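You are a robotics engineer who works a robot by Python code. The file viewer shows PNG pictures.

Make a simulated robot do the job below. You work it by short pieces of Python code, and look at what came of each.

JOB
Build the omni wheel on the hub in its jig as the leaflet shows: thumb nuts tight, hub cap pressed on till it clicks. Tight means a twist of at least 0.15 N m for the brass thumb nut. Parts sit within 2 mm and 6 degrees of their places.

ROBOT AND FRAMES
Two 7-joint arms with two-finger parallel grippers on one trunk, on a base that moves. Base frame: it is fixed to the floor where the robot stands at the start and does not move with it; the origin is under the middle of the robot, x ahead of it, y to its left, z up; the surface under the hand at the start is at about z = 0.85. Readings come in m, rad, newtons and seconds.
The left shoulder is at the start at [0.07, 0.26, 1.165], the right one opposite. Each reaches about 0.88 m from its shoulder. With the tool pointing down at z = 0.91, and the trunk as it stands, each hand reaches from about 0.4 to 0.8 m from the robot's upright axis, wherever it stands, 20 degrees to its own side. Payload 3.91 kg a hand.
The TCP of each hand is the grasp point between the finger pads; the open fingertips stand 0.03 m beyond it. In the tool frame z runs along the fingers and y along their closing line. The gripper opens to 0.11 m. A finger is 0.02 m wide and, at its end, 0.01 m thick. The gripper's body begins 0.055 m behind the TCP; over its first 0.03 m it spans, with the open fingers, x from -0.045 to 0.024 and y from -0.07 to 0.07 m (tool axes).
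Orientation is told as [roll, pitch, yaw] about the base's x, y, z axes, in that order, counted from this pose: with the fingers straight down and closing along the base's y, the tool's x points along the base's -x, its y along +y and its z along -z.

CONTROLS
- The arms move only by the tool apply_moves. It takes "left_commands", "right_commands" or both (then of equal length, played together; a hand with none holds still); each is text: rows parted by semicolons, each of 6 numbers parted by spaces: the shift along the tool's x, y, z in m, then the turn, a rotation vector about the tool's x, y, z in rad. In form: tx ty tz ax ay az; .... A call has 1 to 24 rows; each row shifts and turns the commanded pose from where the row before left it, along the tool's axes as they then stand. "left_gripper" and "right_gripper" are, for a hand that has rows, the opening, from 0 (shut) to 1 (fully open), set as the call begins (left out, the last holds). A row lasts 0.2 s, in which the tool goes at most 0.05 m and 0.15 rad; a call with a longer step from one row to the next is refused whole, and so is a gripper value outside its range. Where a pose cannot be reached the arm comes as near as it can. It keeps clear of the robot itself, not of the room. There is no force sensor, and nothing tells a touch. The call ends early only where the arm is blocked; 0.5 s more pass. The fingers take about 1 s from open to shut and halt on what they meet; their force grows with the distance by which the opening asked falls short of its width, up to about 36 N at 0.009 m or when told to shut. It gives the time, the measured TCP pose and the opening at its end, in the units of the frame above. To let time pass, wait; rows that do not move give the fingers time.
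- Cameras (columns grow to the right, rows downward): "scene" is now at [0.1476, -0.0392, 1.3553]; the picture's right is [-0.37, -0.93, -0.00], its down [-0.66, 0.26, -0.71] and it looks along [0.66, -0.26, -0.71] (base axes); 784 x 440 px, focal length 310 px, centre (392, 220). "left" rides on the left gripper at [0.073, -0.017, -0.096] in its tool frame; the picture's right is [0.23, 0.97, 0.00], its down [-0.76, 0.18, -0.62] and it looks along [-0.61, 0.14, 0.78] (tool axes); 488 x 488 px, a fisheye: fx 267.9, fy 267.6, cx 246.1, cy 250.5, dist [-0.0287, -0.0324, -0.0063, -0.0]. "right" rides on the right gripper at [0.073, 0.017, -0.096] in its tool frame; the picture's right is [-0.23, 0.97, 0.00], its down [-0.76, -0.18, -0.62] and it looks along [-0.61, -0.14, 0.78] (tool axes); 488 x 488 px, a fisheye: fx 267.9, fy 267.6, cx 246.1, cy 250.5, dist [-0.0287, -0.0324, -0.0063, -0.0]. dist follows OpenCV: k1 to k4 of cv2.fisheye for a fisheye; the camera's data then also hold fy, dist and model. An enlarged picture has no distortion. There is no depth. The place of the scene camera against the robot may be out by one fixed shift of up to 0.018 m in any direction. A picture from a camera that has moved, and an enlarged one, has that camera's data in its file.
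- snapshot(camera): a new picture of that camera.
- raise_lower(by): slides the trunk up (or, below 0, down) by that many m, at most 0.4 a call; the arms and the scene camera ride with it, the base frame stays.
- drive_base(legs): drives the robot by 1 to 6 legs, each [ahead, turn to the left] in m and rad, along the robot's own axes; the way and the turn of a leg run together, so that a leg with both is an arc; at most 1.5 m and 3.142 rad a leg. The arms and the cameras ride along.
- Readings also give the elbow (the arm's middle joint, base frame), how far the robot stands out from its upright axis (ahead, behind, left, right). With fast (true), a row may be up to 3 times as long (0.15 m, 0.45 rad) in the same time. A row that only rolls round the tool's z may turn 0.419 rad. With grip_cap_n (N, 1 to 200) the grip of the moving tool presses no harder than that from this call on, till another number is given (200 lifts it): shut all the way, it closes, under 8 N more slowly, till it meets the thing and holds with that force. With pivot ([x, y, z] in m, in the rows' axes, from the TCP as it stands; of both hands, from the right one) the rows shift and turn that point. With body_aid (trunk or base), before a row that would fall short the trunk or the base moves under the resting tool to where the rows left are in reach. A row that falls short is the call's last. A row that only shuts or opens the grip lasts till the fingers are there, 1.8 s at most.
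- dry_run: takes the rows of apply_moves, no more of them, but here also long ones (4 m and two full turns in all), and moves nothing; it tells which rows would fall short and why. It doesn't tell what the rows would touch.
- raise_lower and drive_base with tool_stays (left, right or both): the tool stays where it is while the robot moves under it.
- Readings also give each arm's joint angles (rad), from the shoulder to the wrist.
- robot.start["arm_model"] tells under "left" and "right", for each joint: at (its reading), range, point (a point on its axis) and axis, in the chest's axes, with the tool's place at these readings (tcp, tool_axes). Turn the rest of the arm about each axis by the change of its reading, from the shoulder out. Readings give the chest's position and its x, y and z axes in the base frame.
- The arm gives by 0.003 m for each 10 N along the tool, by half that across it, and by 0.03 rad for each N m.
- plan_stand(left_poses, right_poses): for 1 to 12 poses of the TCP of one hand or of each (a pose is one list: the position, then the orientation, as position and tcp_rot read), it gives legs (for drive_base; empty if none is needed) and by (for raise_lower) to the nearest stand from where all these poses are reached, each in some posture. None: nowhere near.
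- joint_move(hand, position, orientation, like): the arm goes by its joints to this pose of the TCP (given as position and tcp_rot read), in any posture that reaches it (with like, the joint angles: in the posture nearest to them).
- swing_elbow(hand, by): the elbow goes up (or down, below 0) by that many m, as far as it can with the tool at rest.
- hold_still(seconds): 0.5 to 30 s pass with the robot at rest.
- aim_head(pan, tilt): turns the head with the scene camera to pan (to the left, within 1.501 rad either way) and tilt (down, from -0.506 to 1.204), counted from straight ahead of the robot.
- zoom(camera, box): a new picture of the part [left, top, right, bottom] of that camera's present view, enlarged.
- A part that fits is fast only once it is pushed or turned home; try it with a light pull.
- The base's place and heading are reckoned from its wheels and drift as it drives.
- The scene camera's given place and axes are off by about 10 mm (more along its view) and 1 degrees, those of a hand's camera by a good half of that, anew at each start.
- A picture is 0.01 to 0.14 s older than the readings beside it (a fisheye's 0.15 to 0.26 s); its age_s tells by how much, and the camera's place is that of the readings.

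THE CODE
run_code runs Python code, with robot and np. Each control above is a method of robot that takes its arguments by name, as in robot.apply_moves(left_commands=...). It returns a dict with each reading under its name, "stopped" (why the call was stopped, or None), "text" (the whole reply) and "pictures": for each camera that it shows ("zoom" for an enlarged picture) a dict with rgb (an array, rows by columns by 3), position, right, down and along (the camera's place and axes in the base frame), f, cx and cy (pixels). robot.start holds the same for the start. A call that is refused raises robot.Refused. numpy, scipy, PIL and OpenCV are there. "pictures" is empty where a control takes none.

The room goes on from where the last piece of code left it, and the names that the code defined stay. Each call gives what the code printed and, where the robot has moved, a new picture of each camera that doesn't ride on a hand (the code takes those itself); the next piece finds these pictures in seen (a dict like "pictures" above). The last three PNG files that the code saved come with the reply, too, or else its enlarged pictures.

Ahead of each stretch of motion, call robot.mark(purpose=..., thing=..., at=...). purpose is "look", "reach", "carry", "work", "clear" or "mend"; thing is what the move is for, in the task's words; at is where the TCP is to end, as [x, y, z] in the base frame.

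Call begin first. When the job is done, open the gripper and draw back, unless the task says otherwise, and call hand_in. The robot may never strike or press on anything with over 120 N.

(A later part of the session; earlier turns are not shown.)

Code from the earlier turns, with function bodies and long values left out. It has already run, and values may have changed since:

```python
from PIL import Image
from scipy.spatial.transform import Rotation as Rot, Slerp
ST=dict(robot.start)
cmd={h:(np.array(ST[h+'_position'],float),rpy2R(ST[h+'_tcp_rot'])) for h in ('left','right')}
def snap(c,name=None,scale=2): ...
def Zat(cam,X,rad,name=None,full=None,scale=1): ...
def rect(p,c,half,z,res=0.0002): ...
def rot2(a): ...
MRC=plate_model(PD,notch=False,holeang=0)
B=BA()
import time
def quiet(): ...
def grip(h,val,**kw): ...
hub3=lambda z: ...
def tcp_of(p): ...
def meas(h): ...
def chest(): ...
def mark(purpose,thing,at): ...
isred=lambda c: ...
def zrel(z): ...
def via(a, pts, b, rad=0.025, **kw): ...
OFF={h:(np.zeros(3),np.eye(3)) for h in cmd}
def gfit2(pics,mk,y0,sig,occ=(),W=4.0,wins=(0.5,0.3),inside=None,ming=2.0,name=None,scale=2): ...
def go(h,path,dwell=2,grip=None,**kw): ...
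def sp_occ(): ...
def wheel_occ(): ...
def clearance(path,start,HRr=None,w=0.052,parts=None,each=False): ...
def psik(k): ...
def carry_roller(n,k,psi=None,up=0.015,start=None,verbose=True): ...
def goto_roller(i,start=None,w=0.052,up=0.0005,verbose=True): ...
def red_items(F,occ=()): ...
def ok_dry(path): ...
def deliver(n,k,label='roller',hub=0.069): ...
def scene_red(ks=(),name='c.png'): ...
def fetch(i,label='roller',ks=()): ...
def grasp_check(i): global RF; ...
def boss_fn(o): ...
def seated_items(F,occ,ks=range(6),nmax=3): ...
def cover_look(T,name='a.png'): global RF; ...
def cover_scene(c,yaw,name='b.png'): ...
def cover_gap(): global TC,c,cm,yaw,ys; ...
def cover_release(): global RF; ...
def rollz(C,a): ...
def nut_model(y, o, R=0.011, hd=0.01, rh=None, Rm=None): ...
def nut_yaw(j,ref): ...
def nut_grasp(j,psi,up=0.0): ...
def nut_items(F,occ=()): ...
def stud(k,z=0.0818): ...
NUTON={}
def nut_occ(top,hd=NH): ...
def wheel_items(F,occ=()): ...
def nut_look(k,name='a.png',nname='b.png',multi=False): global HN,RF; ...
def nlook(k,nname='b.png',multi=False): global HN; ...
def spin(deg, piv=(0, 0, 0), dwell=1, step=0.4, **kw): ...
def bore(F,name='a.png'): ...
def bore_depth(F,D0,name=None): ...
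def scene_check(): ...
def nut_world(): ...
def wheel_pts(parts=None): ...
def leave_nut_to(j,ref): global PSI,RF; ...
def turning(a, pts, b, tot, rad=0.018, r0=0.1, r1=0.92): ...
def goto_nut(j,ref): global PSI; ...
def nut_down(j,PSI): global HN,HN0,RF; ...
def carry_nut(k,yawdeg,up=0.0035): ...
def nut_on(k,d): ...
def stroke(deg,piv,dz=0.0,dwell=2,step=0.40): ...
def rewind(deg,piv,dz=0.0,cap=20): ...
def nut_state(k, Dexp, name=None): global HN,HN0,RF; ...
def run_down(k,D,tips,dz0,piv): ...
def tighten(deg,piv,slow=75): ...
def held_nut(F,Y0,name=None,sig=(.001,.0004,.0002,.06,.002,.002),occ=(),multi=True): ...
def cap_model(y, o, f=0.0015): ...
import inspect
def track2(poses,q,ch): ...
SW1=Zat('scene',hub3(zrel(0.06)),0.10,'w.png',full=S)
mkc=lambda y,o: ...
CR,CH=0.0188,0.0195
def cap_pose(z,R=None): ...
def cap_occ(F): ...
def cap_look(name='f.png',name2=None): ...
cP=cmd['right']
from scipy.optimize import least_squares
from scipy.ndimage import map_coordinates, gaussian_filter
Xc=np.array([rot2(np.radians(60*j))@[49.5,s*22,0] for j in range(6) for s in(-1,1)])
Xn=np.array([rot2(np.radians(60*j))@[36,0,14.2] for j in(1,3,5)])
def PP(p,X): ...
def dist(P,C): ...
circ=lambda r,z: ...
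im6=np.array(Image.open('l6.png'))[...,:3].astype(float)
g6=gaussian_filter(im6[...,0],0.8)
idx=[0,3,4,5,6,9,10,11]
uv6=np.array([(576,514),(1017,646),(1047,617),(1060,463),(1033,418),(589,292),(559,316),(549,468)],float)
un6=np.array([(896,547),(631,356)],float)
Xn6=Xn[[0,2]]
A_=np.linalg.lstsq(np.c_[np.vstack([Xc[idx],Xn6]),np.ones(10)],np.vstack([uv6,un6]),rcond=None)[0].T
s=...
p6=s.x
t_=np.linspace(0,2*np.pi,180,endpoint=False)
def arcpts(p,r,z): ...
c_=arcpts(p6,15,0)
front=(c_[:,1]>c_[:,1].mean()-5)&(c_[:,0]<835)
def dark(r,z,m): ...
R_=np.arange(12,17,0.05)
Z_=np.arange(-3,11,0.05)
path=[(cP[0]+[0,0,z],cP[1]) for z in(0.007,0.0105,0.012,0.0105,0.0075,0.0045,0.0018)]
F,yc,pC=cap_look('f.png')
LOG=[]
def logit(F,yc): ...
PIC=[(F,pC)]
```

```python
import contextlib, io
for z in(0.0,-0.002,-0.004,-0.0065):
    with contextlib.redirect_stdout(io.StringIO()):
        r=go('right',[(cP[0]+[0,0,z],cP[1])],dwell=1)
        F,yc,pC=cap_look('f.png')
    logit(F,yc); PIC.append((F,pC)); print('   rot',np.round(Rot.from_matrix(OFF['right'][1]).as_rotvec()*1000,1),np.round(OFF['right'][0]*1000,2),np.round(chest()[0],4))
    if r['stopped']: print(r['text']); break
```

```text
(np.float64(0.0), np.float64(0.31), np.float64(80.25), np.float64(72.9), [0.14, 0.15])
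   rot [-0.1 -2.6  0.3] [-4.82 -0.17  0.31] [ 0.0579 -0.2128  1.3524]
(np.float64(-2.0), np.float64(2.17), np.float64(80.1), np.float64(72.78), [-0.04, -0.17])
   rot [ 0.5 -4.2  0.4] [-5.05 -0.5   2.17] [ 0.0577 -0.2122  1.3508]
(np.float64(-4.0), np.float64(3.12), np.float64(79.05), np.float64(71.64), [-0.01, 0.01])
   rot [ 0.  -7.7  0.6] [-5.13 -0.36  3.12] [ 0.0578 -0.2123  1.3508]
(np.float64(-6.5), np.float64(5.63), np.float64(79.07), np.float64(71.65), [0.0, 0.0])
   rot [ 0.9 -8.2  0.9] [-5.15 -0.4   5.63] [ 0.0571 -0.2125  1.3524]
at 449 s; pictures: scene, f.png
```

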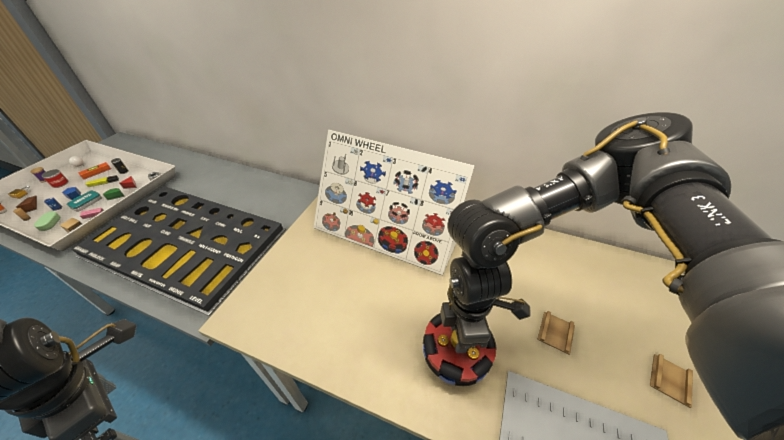

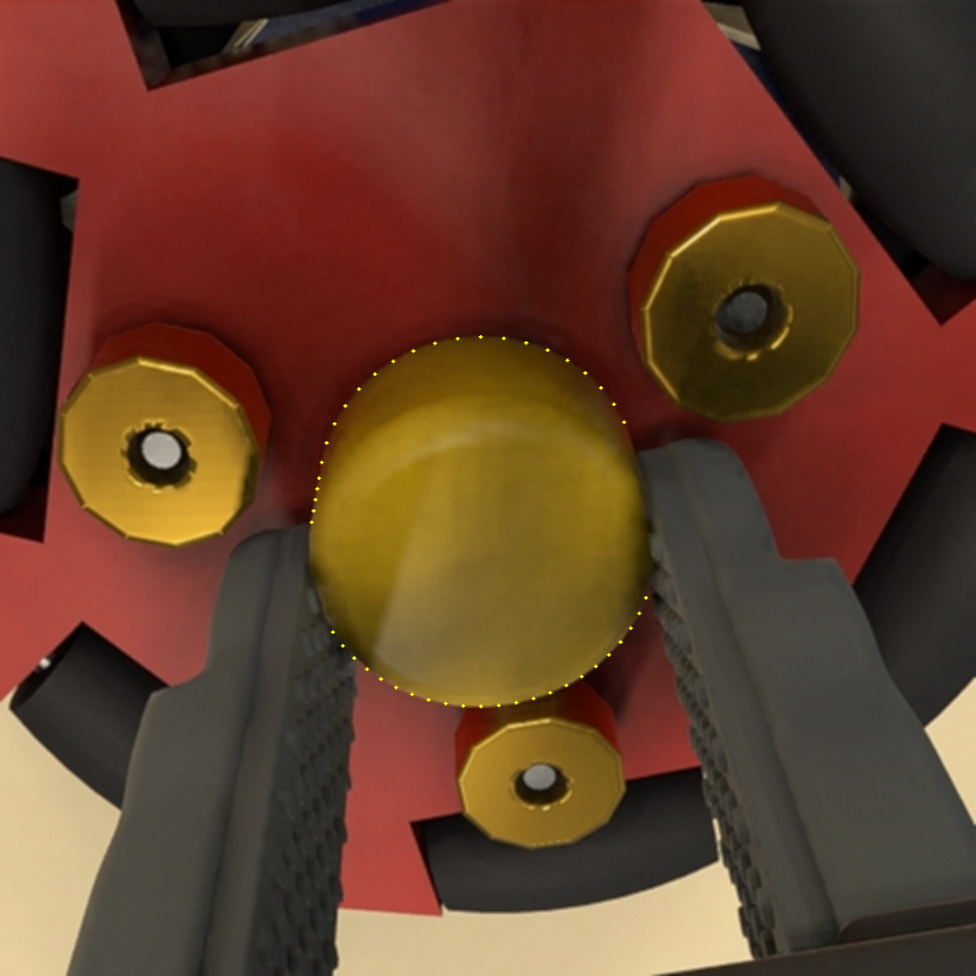

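```python
path=[(cP[0]+[0,0,z],cP[1]) for z in(-0.003,-0.0003,0.001,0.0017)]
r=go('right',path,dwell=3)
F,yc,pC=cap_look('f.png'); logit(F,yc)
tp,tR=tcp_of(F)
for w_ in(0.038,0.042,0.046,0.05,0.056): print(w_,clearance([(tp+[0,0,0.001],tR)],(tp,tR),None,w_))
```

```text
right t=450.4 pos [ 0.5149 -0.2771  0.9605] rpy [-0.008  0.002  1.764] err mm [-3.1735 -0.7817 -1.4223] rot err [ 0.0021 -0.0077  0.0073] w 0.0354 q [1.475, 0.735, -1.997, 2.227, -1.215, -0.358, 1.754]
search score 0.86; localize n_right_450.4 [-1.96  0.39 -1.15 -0.66  0.37 -6.68] sd [0.09 0.07 0.07 1.63 1.54 0.71] n [139, 0, 0] mad mm [0.1, None, None]
true - cmd mm [-5.13 -0.38 -2.57] mrad [ 1.4 -7.4  0.6]
cap in tool [ 5.36  0.13 37.42] {'score': 0.92, 'n': [47], 'mad': 0.051, 'sd': [0.02, 0.12, 0.25, 0.03, 0.09]}
cap rim - hub mm [-0.    0.03 71.66]  by grip [ 0.03 -0.01 71.73] tips 79.07 rpy [-0.0075  0.0026  1.7544]
(np.float64(1.7), np.float64(-2.57), np.float64(79.07), np.float64(71.66), [-0.0, 0.03])
0.038 (np.float64(3.0), 0, 1)
0.042 (np.float64(2.1), 0, 1)
0.046 (np.float64(2.1), 0, 1)
0.05 (np.float64(2.1), 0, 1)
0.056 (np.float64(2.1), 0, 1)
at 450 s; pictures: scene, f.png
```

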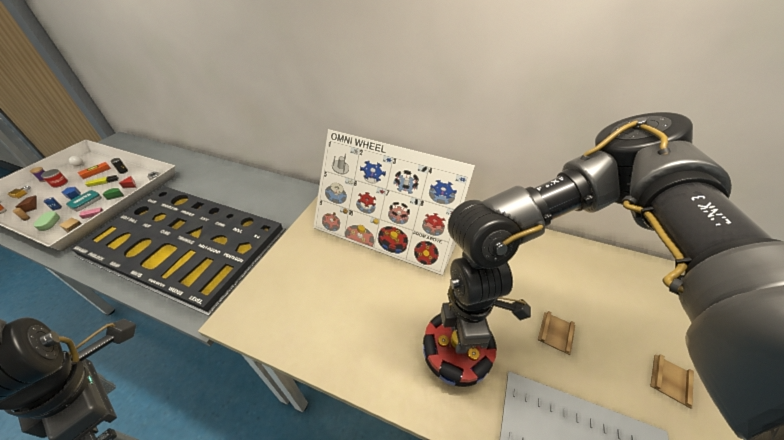

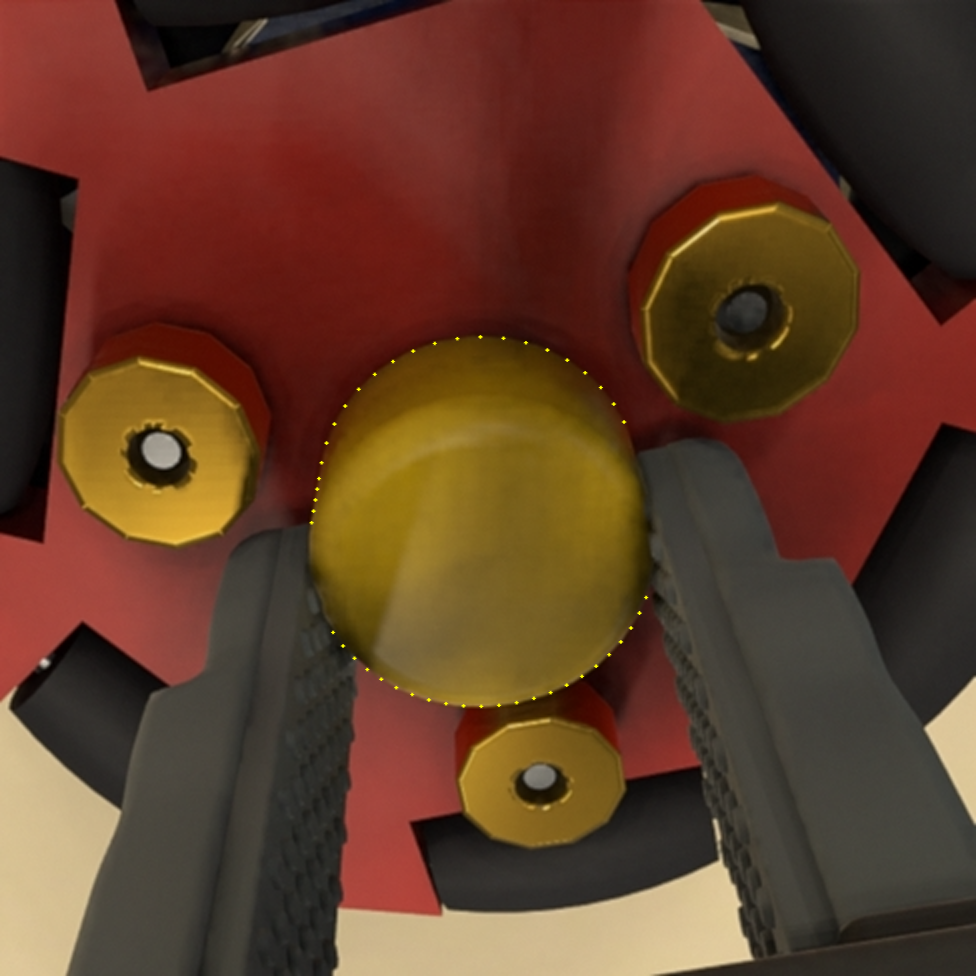

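```python
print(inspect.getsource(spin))
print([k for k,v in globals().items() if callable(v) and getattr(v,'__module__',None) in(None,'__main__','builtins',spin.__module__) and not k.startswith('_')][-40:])
print({k:np.round((np.array(v)-hub3(zrel(0)))*1000,1).tolist() for k,v in NUTON.items()})
c0=cmd['right']
end=(np.array([0.47,-0.50,1.07]),c0[1])
path=via(c0,[c0[0]+[0,0,0.06]],end,rad=0.03)
print(np.round([p for p,R in path],3),ok_dry(path),clearance(path,c0,None,0.05,each=True)[:6])
track2(path,np.array(ST['right_joint angles']),None); quiet()
```

```text
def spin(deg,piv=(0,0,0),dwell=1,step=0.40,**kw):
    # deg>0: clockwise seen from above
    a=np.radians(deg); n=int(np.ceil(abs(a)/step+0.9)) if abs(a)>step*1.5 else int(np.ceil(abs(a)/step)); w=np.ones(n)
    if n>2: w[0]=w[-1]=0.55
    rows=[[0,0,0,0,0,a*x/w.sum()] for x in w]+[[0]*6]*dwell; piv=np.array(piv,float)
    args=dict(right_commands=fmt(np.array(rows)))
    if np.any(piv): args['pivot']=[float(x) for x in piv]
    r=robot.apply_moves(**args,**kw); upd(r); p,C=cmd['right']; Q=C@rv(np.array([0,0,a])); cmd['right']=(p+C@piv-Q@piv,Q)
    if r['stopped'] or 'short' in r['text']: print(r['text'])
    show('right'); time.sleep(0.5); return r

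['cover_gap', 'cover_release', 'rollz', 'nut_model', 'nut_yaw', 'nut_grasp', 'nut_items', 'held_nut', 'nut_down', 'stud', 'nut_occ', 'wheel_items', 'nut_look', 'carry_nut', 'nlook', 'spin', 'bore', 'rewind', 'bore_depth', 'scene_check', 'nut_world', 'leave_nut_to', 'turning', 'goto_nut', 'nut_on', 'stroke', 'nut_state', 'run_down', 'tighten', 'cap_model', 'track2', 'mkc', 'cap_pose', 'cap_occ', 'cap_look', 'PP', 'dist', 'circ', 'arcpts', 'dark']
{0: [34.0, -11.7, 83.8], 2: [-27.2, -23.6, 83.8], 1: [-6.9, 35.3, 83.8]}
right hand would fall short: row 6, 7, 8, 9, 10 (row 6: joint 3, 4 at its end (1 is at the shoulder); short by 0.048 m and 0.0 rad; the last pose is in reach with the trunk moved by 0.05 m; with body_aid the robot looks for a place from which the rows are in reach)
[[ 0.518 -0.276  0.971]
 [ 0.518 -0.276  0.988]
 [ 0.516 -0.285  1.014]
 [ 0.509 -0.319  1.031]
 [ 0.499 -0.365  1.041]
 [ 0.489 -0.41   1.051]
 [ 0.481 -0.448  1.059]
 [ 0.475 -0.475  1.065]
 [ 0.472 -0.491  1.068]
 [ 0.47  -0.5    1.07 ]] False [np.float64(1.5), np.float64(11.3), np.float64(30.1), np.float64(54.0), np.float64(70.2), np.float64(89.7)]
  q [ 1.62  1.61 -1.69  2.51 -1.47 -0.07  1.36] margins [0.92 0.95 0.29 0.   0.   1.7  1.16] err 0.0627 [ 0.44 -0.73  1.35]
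at 450 s; pictures: scene, q.png
```

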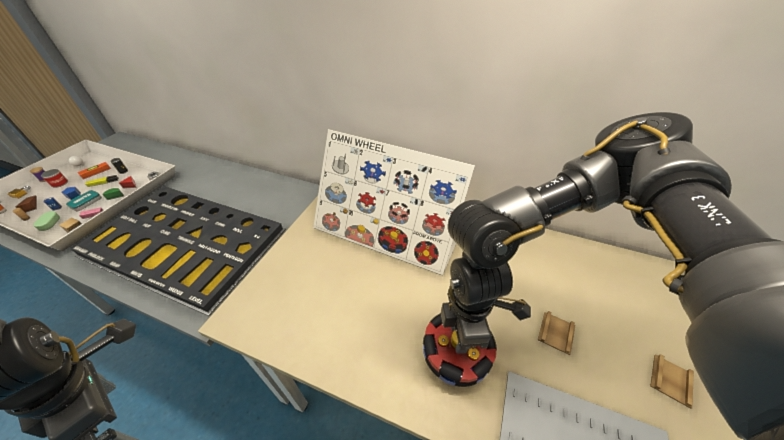

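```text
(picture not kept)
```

```python
end=(np.array([0.59,-0.50,1.03]),c0[1])
path=via(c0,[c0[0]+[0,0,0.05]],end,rad=0.025)
print(np.round([p for p,R in path],3),ok_dry(path))
off_=OFF['right'][0]*[1,1,0.5]
print(clearance([(p+off_,R) for p,R in path],(c0[0]+off_,c0[1]),None,0.05,each=True)[:6])
track2(path,np.array(ST['right_joint angles']),None); quiet()
```

```text
[[ 0.518 -0.276  0.971]
 [ 0.518 -0.276  0.987]
 [ 0.522 -0.29   1.009]
 [ 0.534 -0.326  1.016]
 [ 0.548 -0.369  1.019]
 [ 0.562 -0.413  1.023]
 [ 0.574 -0.45   1.026]
 [ 0.582 -0.476  1.028]
 [ 0.587 -0.491  1.029]
 [ 0.59  -0.5    1.03 ]] True
[np.float64(2.1), np.float64(9.8), np.float64(27.1), np.float64(45.2), np.float64(54.7), np.float64(70.4)]
  q [ 1.83  1.45 -2.09  2.14 -1.34 -0.11  0.98] margins [1.12 1.1  0.39 0.18 0.13 1.7  1.2 ] err 0.0000 [ 0.49 -0.7   1.35]
at 450 s; pictures: scene, q.png
```

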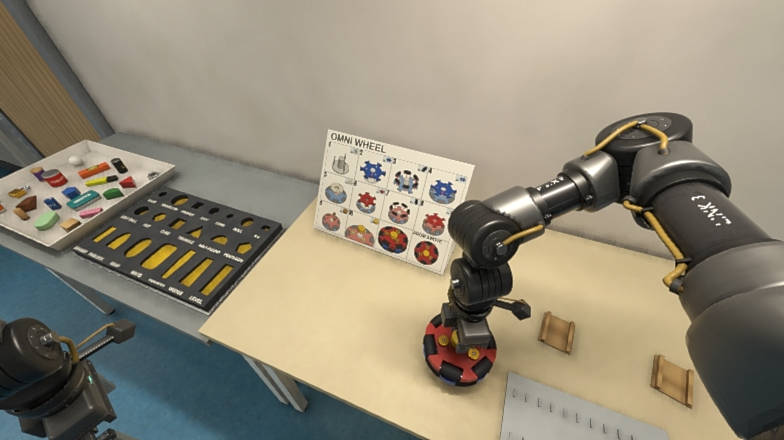

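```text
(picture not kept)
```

```python
mark('clear','hub cap',end[0])
r=grip('right',0.052/0.11); time.sleep(0.6)
HC=np.array([0.0054,0.0001,0.0385])
F,yc,pC=cap_look('f.png')
```

```text
right t=451.3 pos [ 0.5142 -0.2773  0.9619] rpy [0.003 0.001 1.762] err mm [-3.874  -0.9796 -0.0223] rot err [0.001  0.0033 0.0053] w 0.0524 q [1.477, 0.738, -1.995, 2.225, -1.213, -0.346, 1.749]
search score 0.99; localize n_right_451.3 [-2.02 -1.14 -1.55  0.79 -1.89 -4.19] sd [0.09 0.07 0.07 1.44 1.53 0.73] n [151, 0, 0] mad mm [0.1, None, None]
true - cmd mm [-5.9  -2.11 -1.57] mrad [1.8 1.4 1.1]
cap in tool [ 3.87 -1.28 38.48] {'score': 0.93, 'n': [53], 'mad': 0.047, 'sd': [0.02, 0.12, 0.24, 0.03, 0.09]}
cap rim - hub mm [ 0.02  0.03 71.58]  by grip [-1.06 -1.73 71.57] tips 80.07 rpy [0.001  0.0006 1.7548]
at 451 s; pictures: scene, f.png
```

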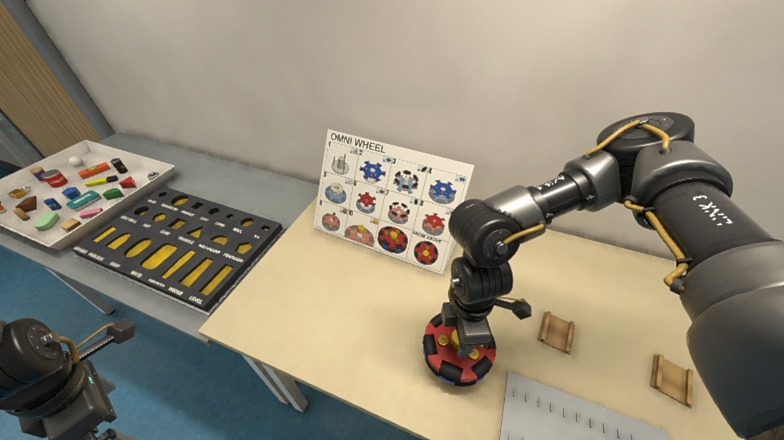

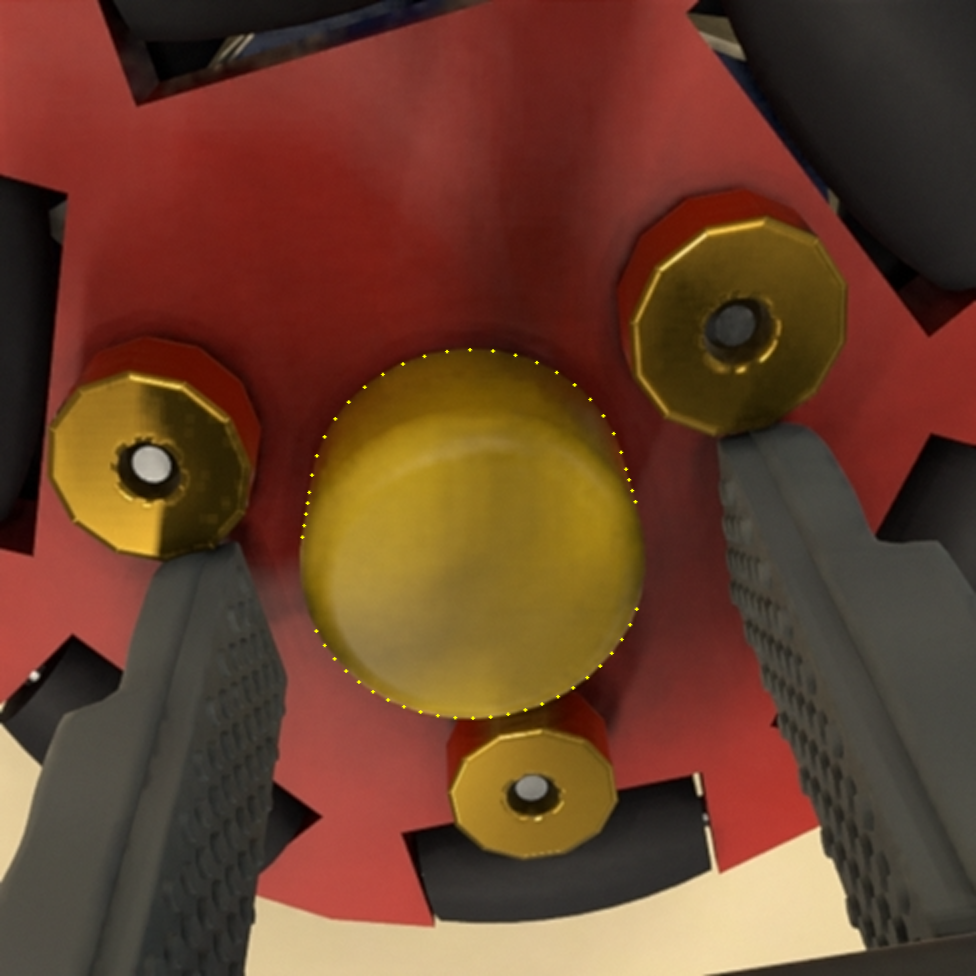

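```python
c0=cmd['right']
path=via(c0,[c0[0]+[0,0.003,0.012],c0[0]+[0,0.003,0.052]],end,rad=0.025)
off_=OFF['right'][0]
print(np.round([p for p,R in path][:5],4),clearance([(p+off_,R) for p,R in path],(c0[0]+off_,c0[1]),None,0.052,each=True)[:6])
if ok_dry(path):
    r=go('right',path,dwell=2); print(r['stopped'])
S=snap('scene','scene.png',2)
SW2=Zat('scene',hub3(zrel(0.06)),0.095,'w.png',full=S,scale=2)
Fr=snap('right','r.png',2)
```

```text
[[ 0.5181 -0.2744  0.9709]
 [ 0.5181 -0.2734  0.9873]
 [ 0.5216 -0.2844  1.0105]
 [ 0.5334 -0.3216  1.0173]
 [ 0.5476 -0.3663  1.0205]] [np.float64(1.0), np.float64(9.7), np.float64(27.4), np.float64(46.5), np.float64(54.8), np.float64(70.8)]
right t=453.8 pos [ 0.5874 -0.4998  1.0279] rpy [0.003 0.001 1.762] err mm [-2.6486  0.2131 -2.1   ] rot err [0.001  0.0033 0.0053] w 0.0524 q [1.754, 1.454, -2.028, 2.142, -1.326, -0.127, 0.977]
None
at 454 s; pictures: scene, scene.png, w.png, r.png
```

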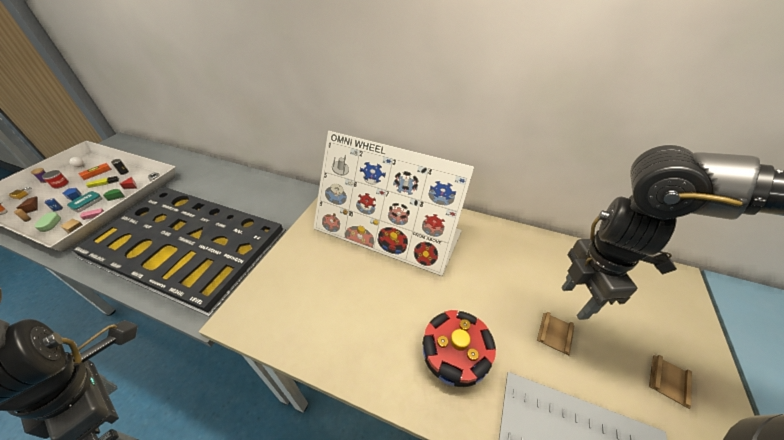

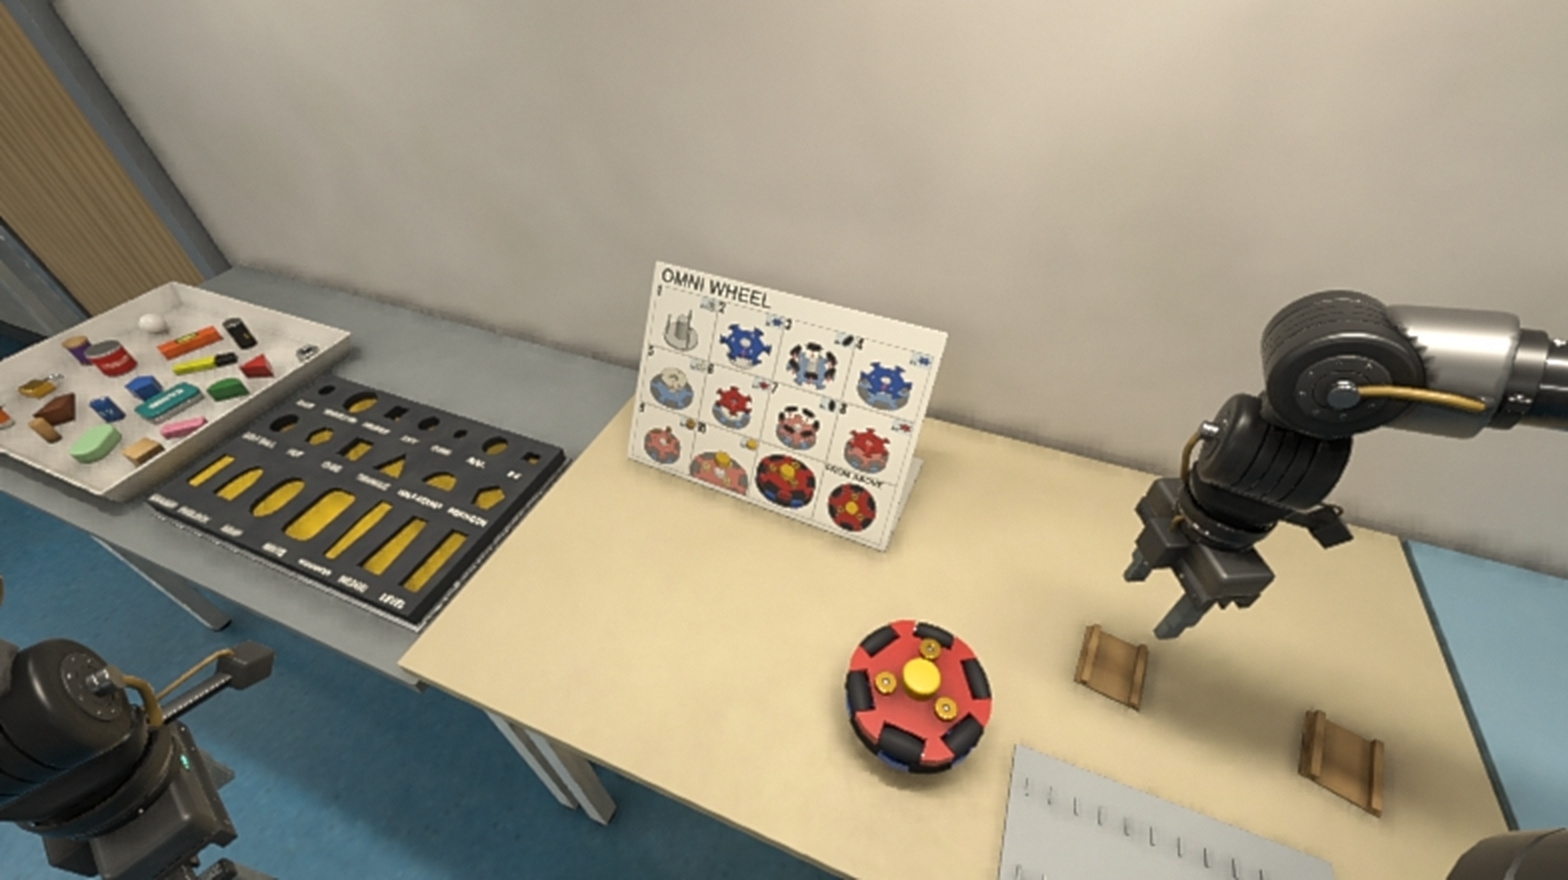

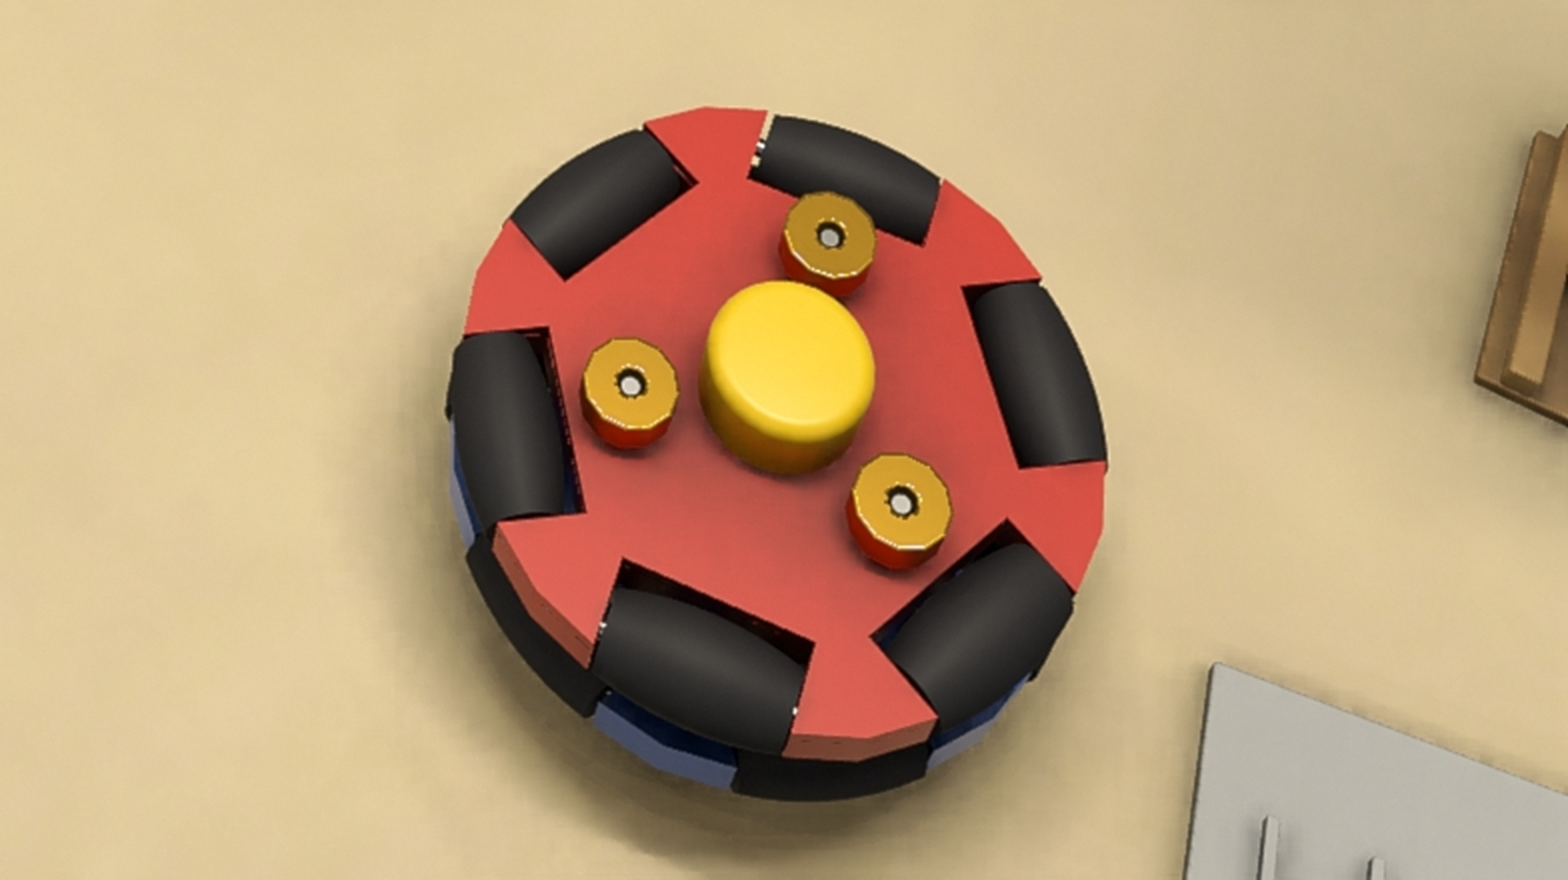

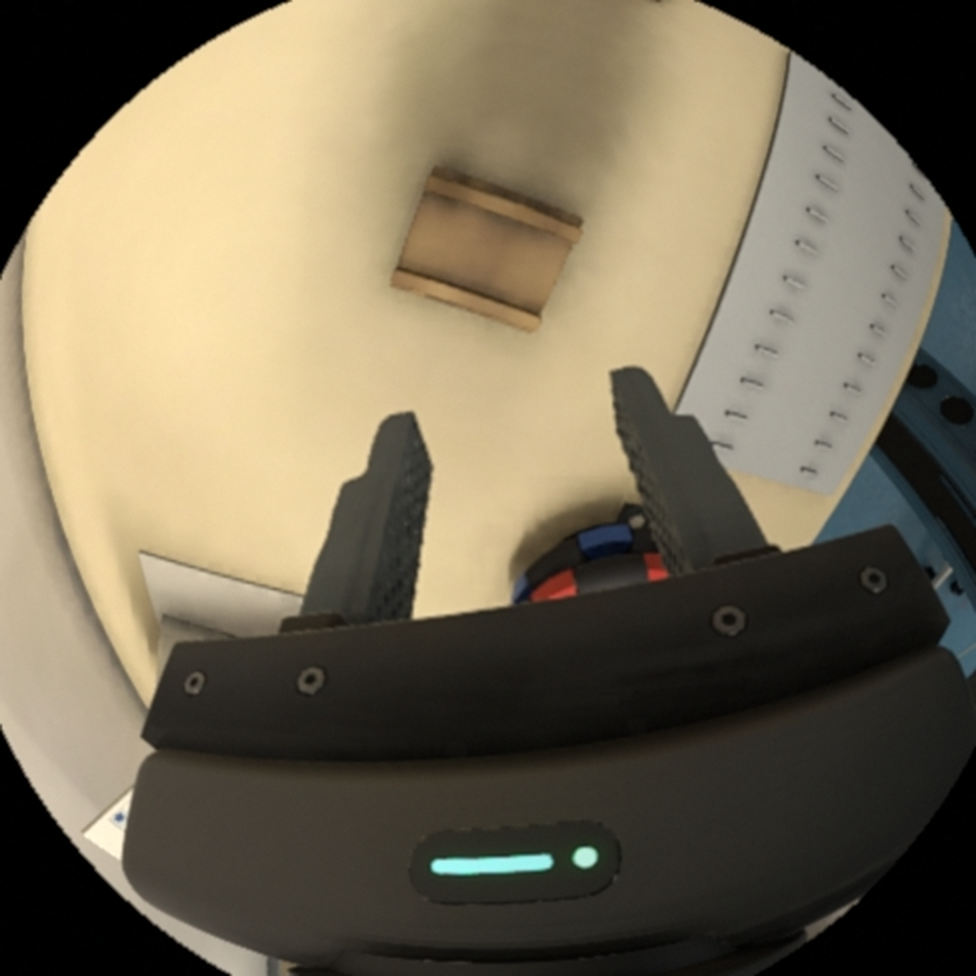

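```python
ims=[]
for p in(SW1,SW2):
    ims.append(rect(p,B.v['hub'][:2],0.055,zrel(0.0838),0.00015))
Image.fromarray(np.hstack(ims)).save('cmp.png')
occ=sum([nut_occ(t) for t in NUTON.values()],[])
y,q=gfit2([SW2],mkc,np.r_[hub3(zrel(0.0716)),CR,CH],[.003,.003,.0003,.0003,.0005],occ=occ); print('cap',np.round((y[:3]-hub3(zrel(0)))*1000,2),np.round(y[3:]*1000,2),q)
def mkr(y,o):
    X=MRC[0][:-62]@rot2(y[2]).T+[y[0],y[1],zrel(0.0696)]; return X,MRC[1][:-62]@rot2(y[2]).T
y,q=gfit2([SW2],mkr,B.v['wrc'],[.003,.003,.02],occ=occ+wheel_occ(),inside=isred); print('cover',np.round((y-B.v['wrc'])*1000,2),q)
print(ST['left_grip_width'],ST['right_grip_width'],meas('left')[0],meas('right')[0])
```

```text
cap [-0.01  0.47 71.6 ] [18.65 19.99] {'score': 0.97, 'n': [51], 'mad': 0.036, 'sd': [0.17, 0.07, 0.3, 0.06, 0.29]}
cover [0.09 0.34 6.17] {'score': 1.04, 'n': [204], 'mad': 0.067, 'sd': [0.04, 0.04, 0.81]}
0.1102 0.0524 [0.3018 0.2621 1.0121] [ 0.5874 -0.4998  1.0279]
at 454 s; pictures: cmp.png
```

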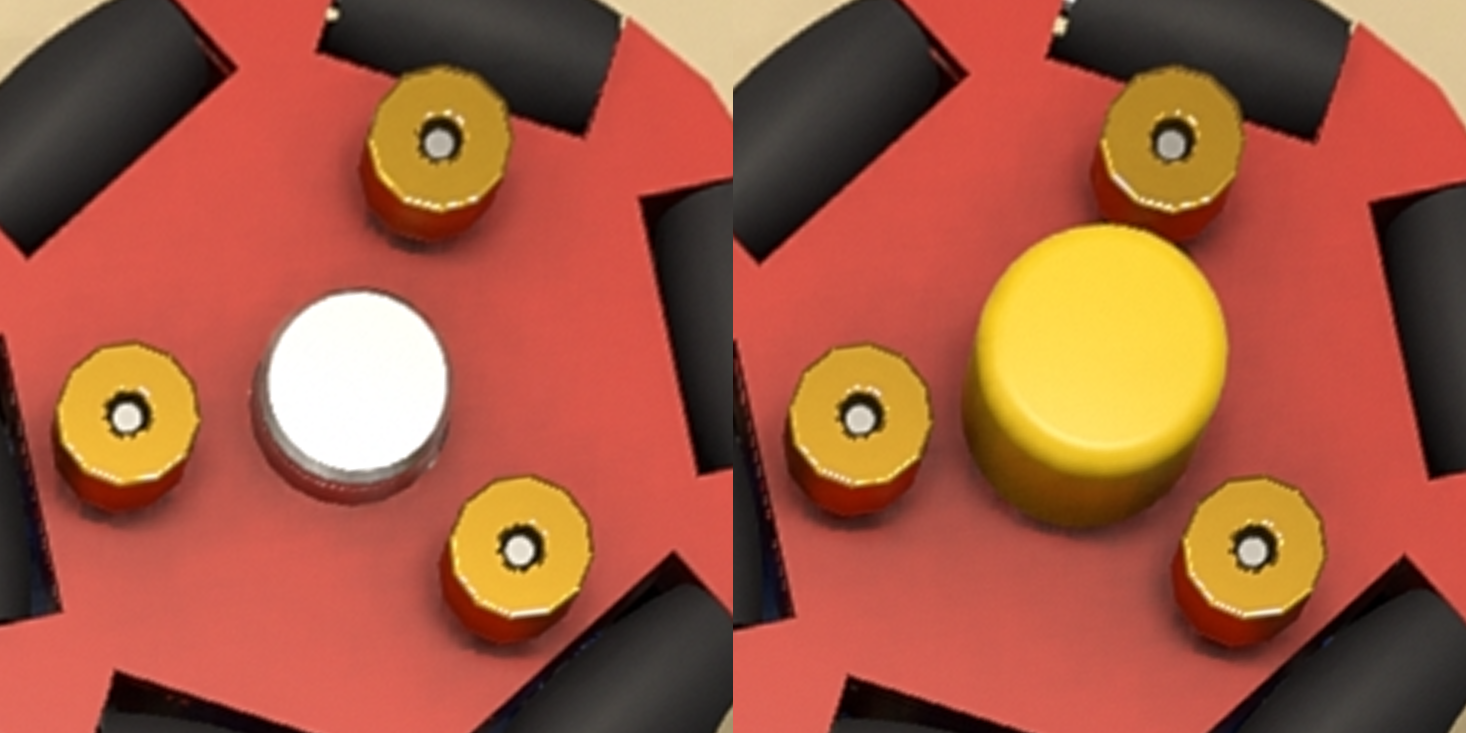

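Request:
hand_in()

```text
Handed in.
```

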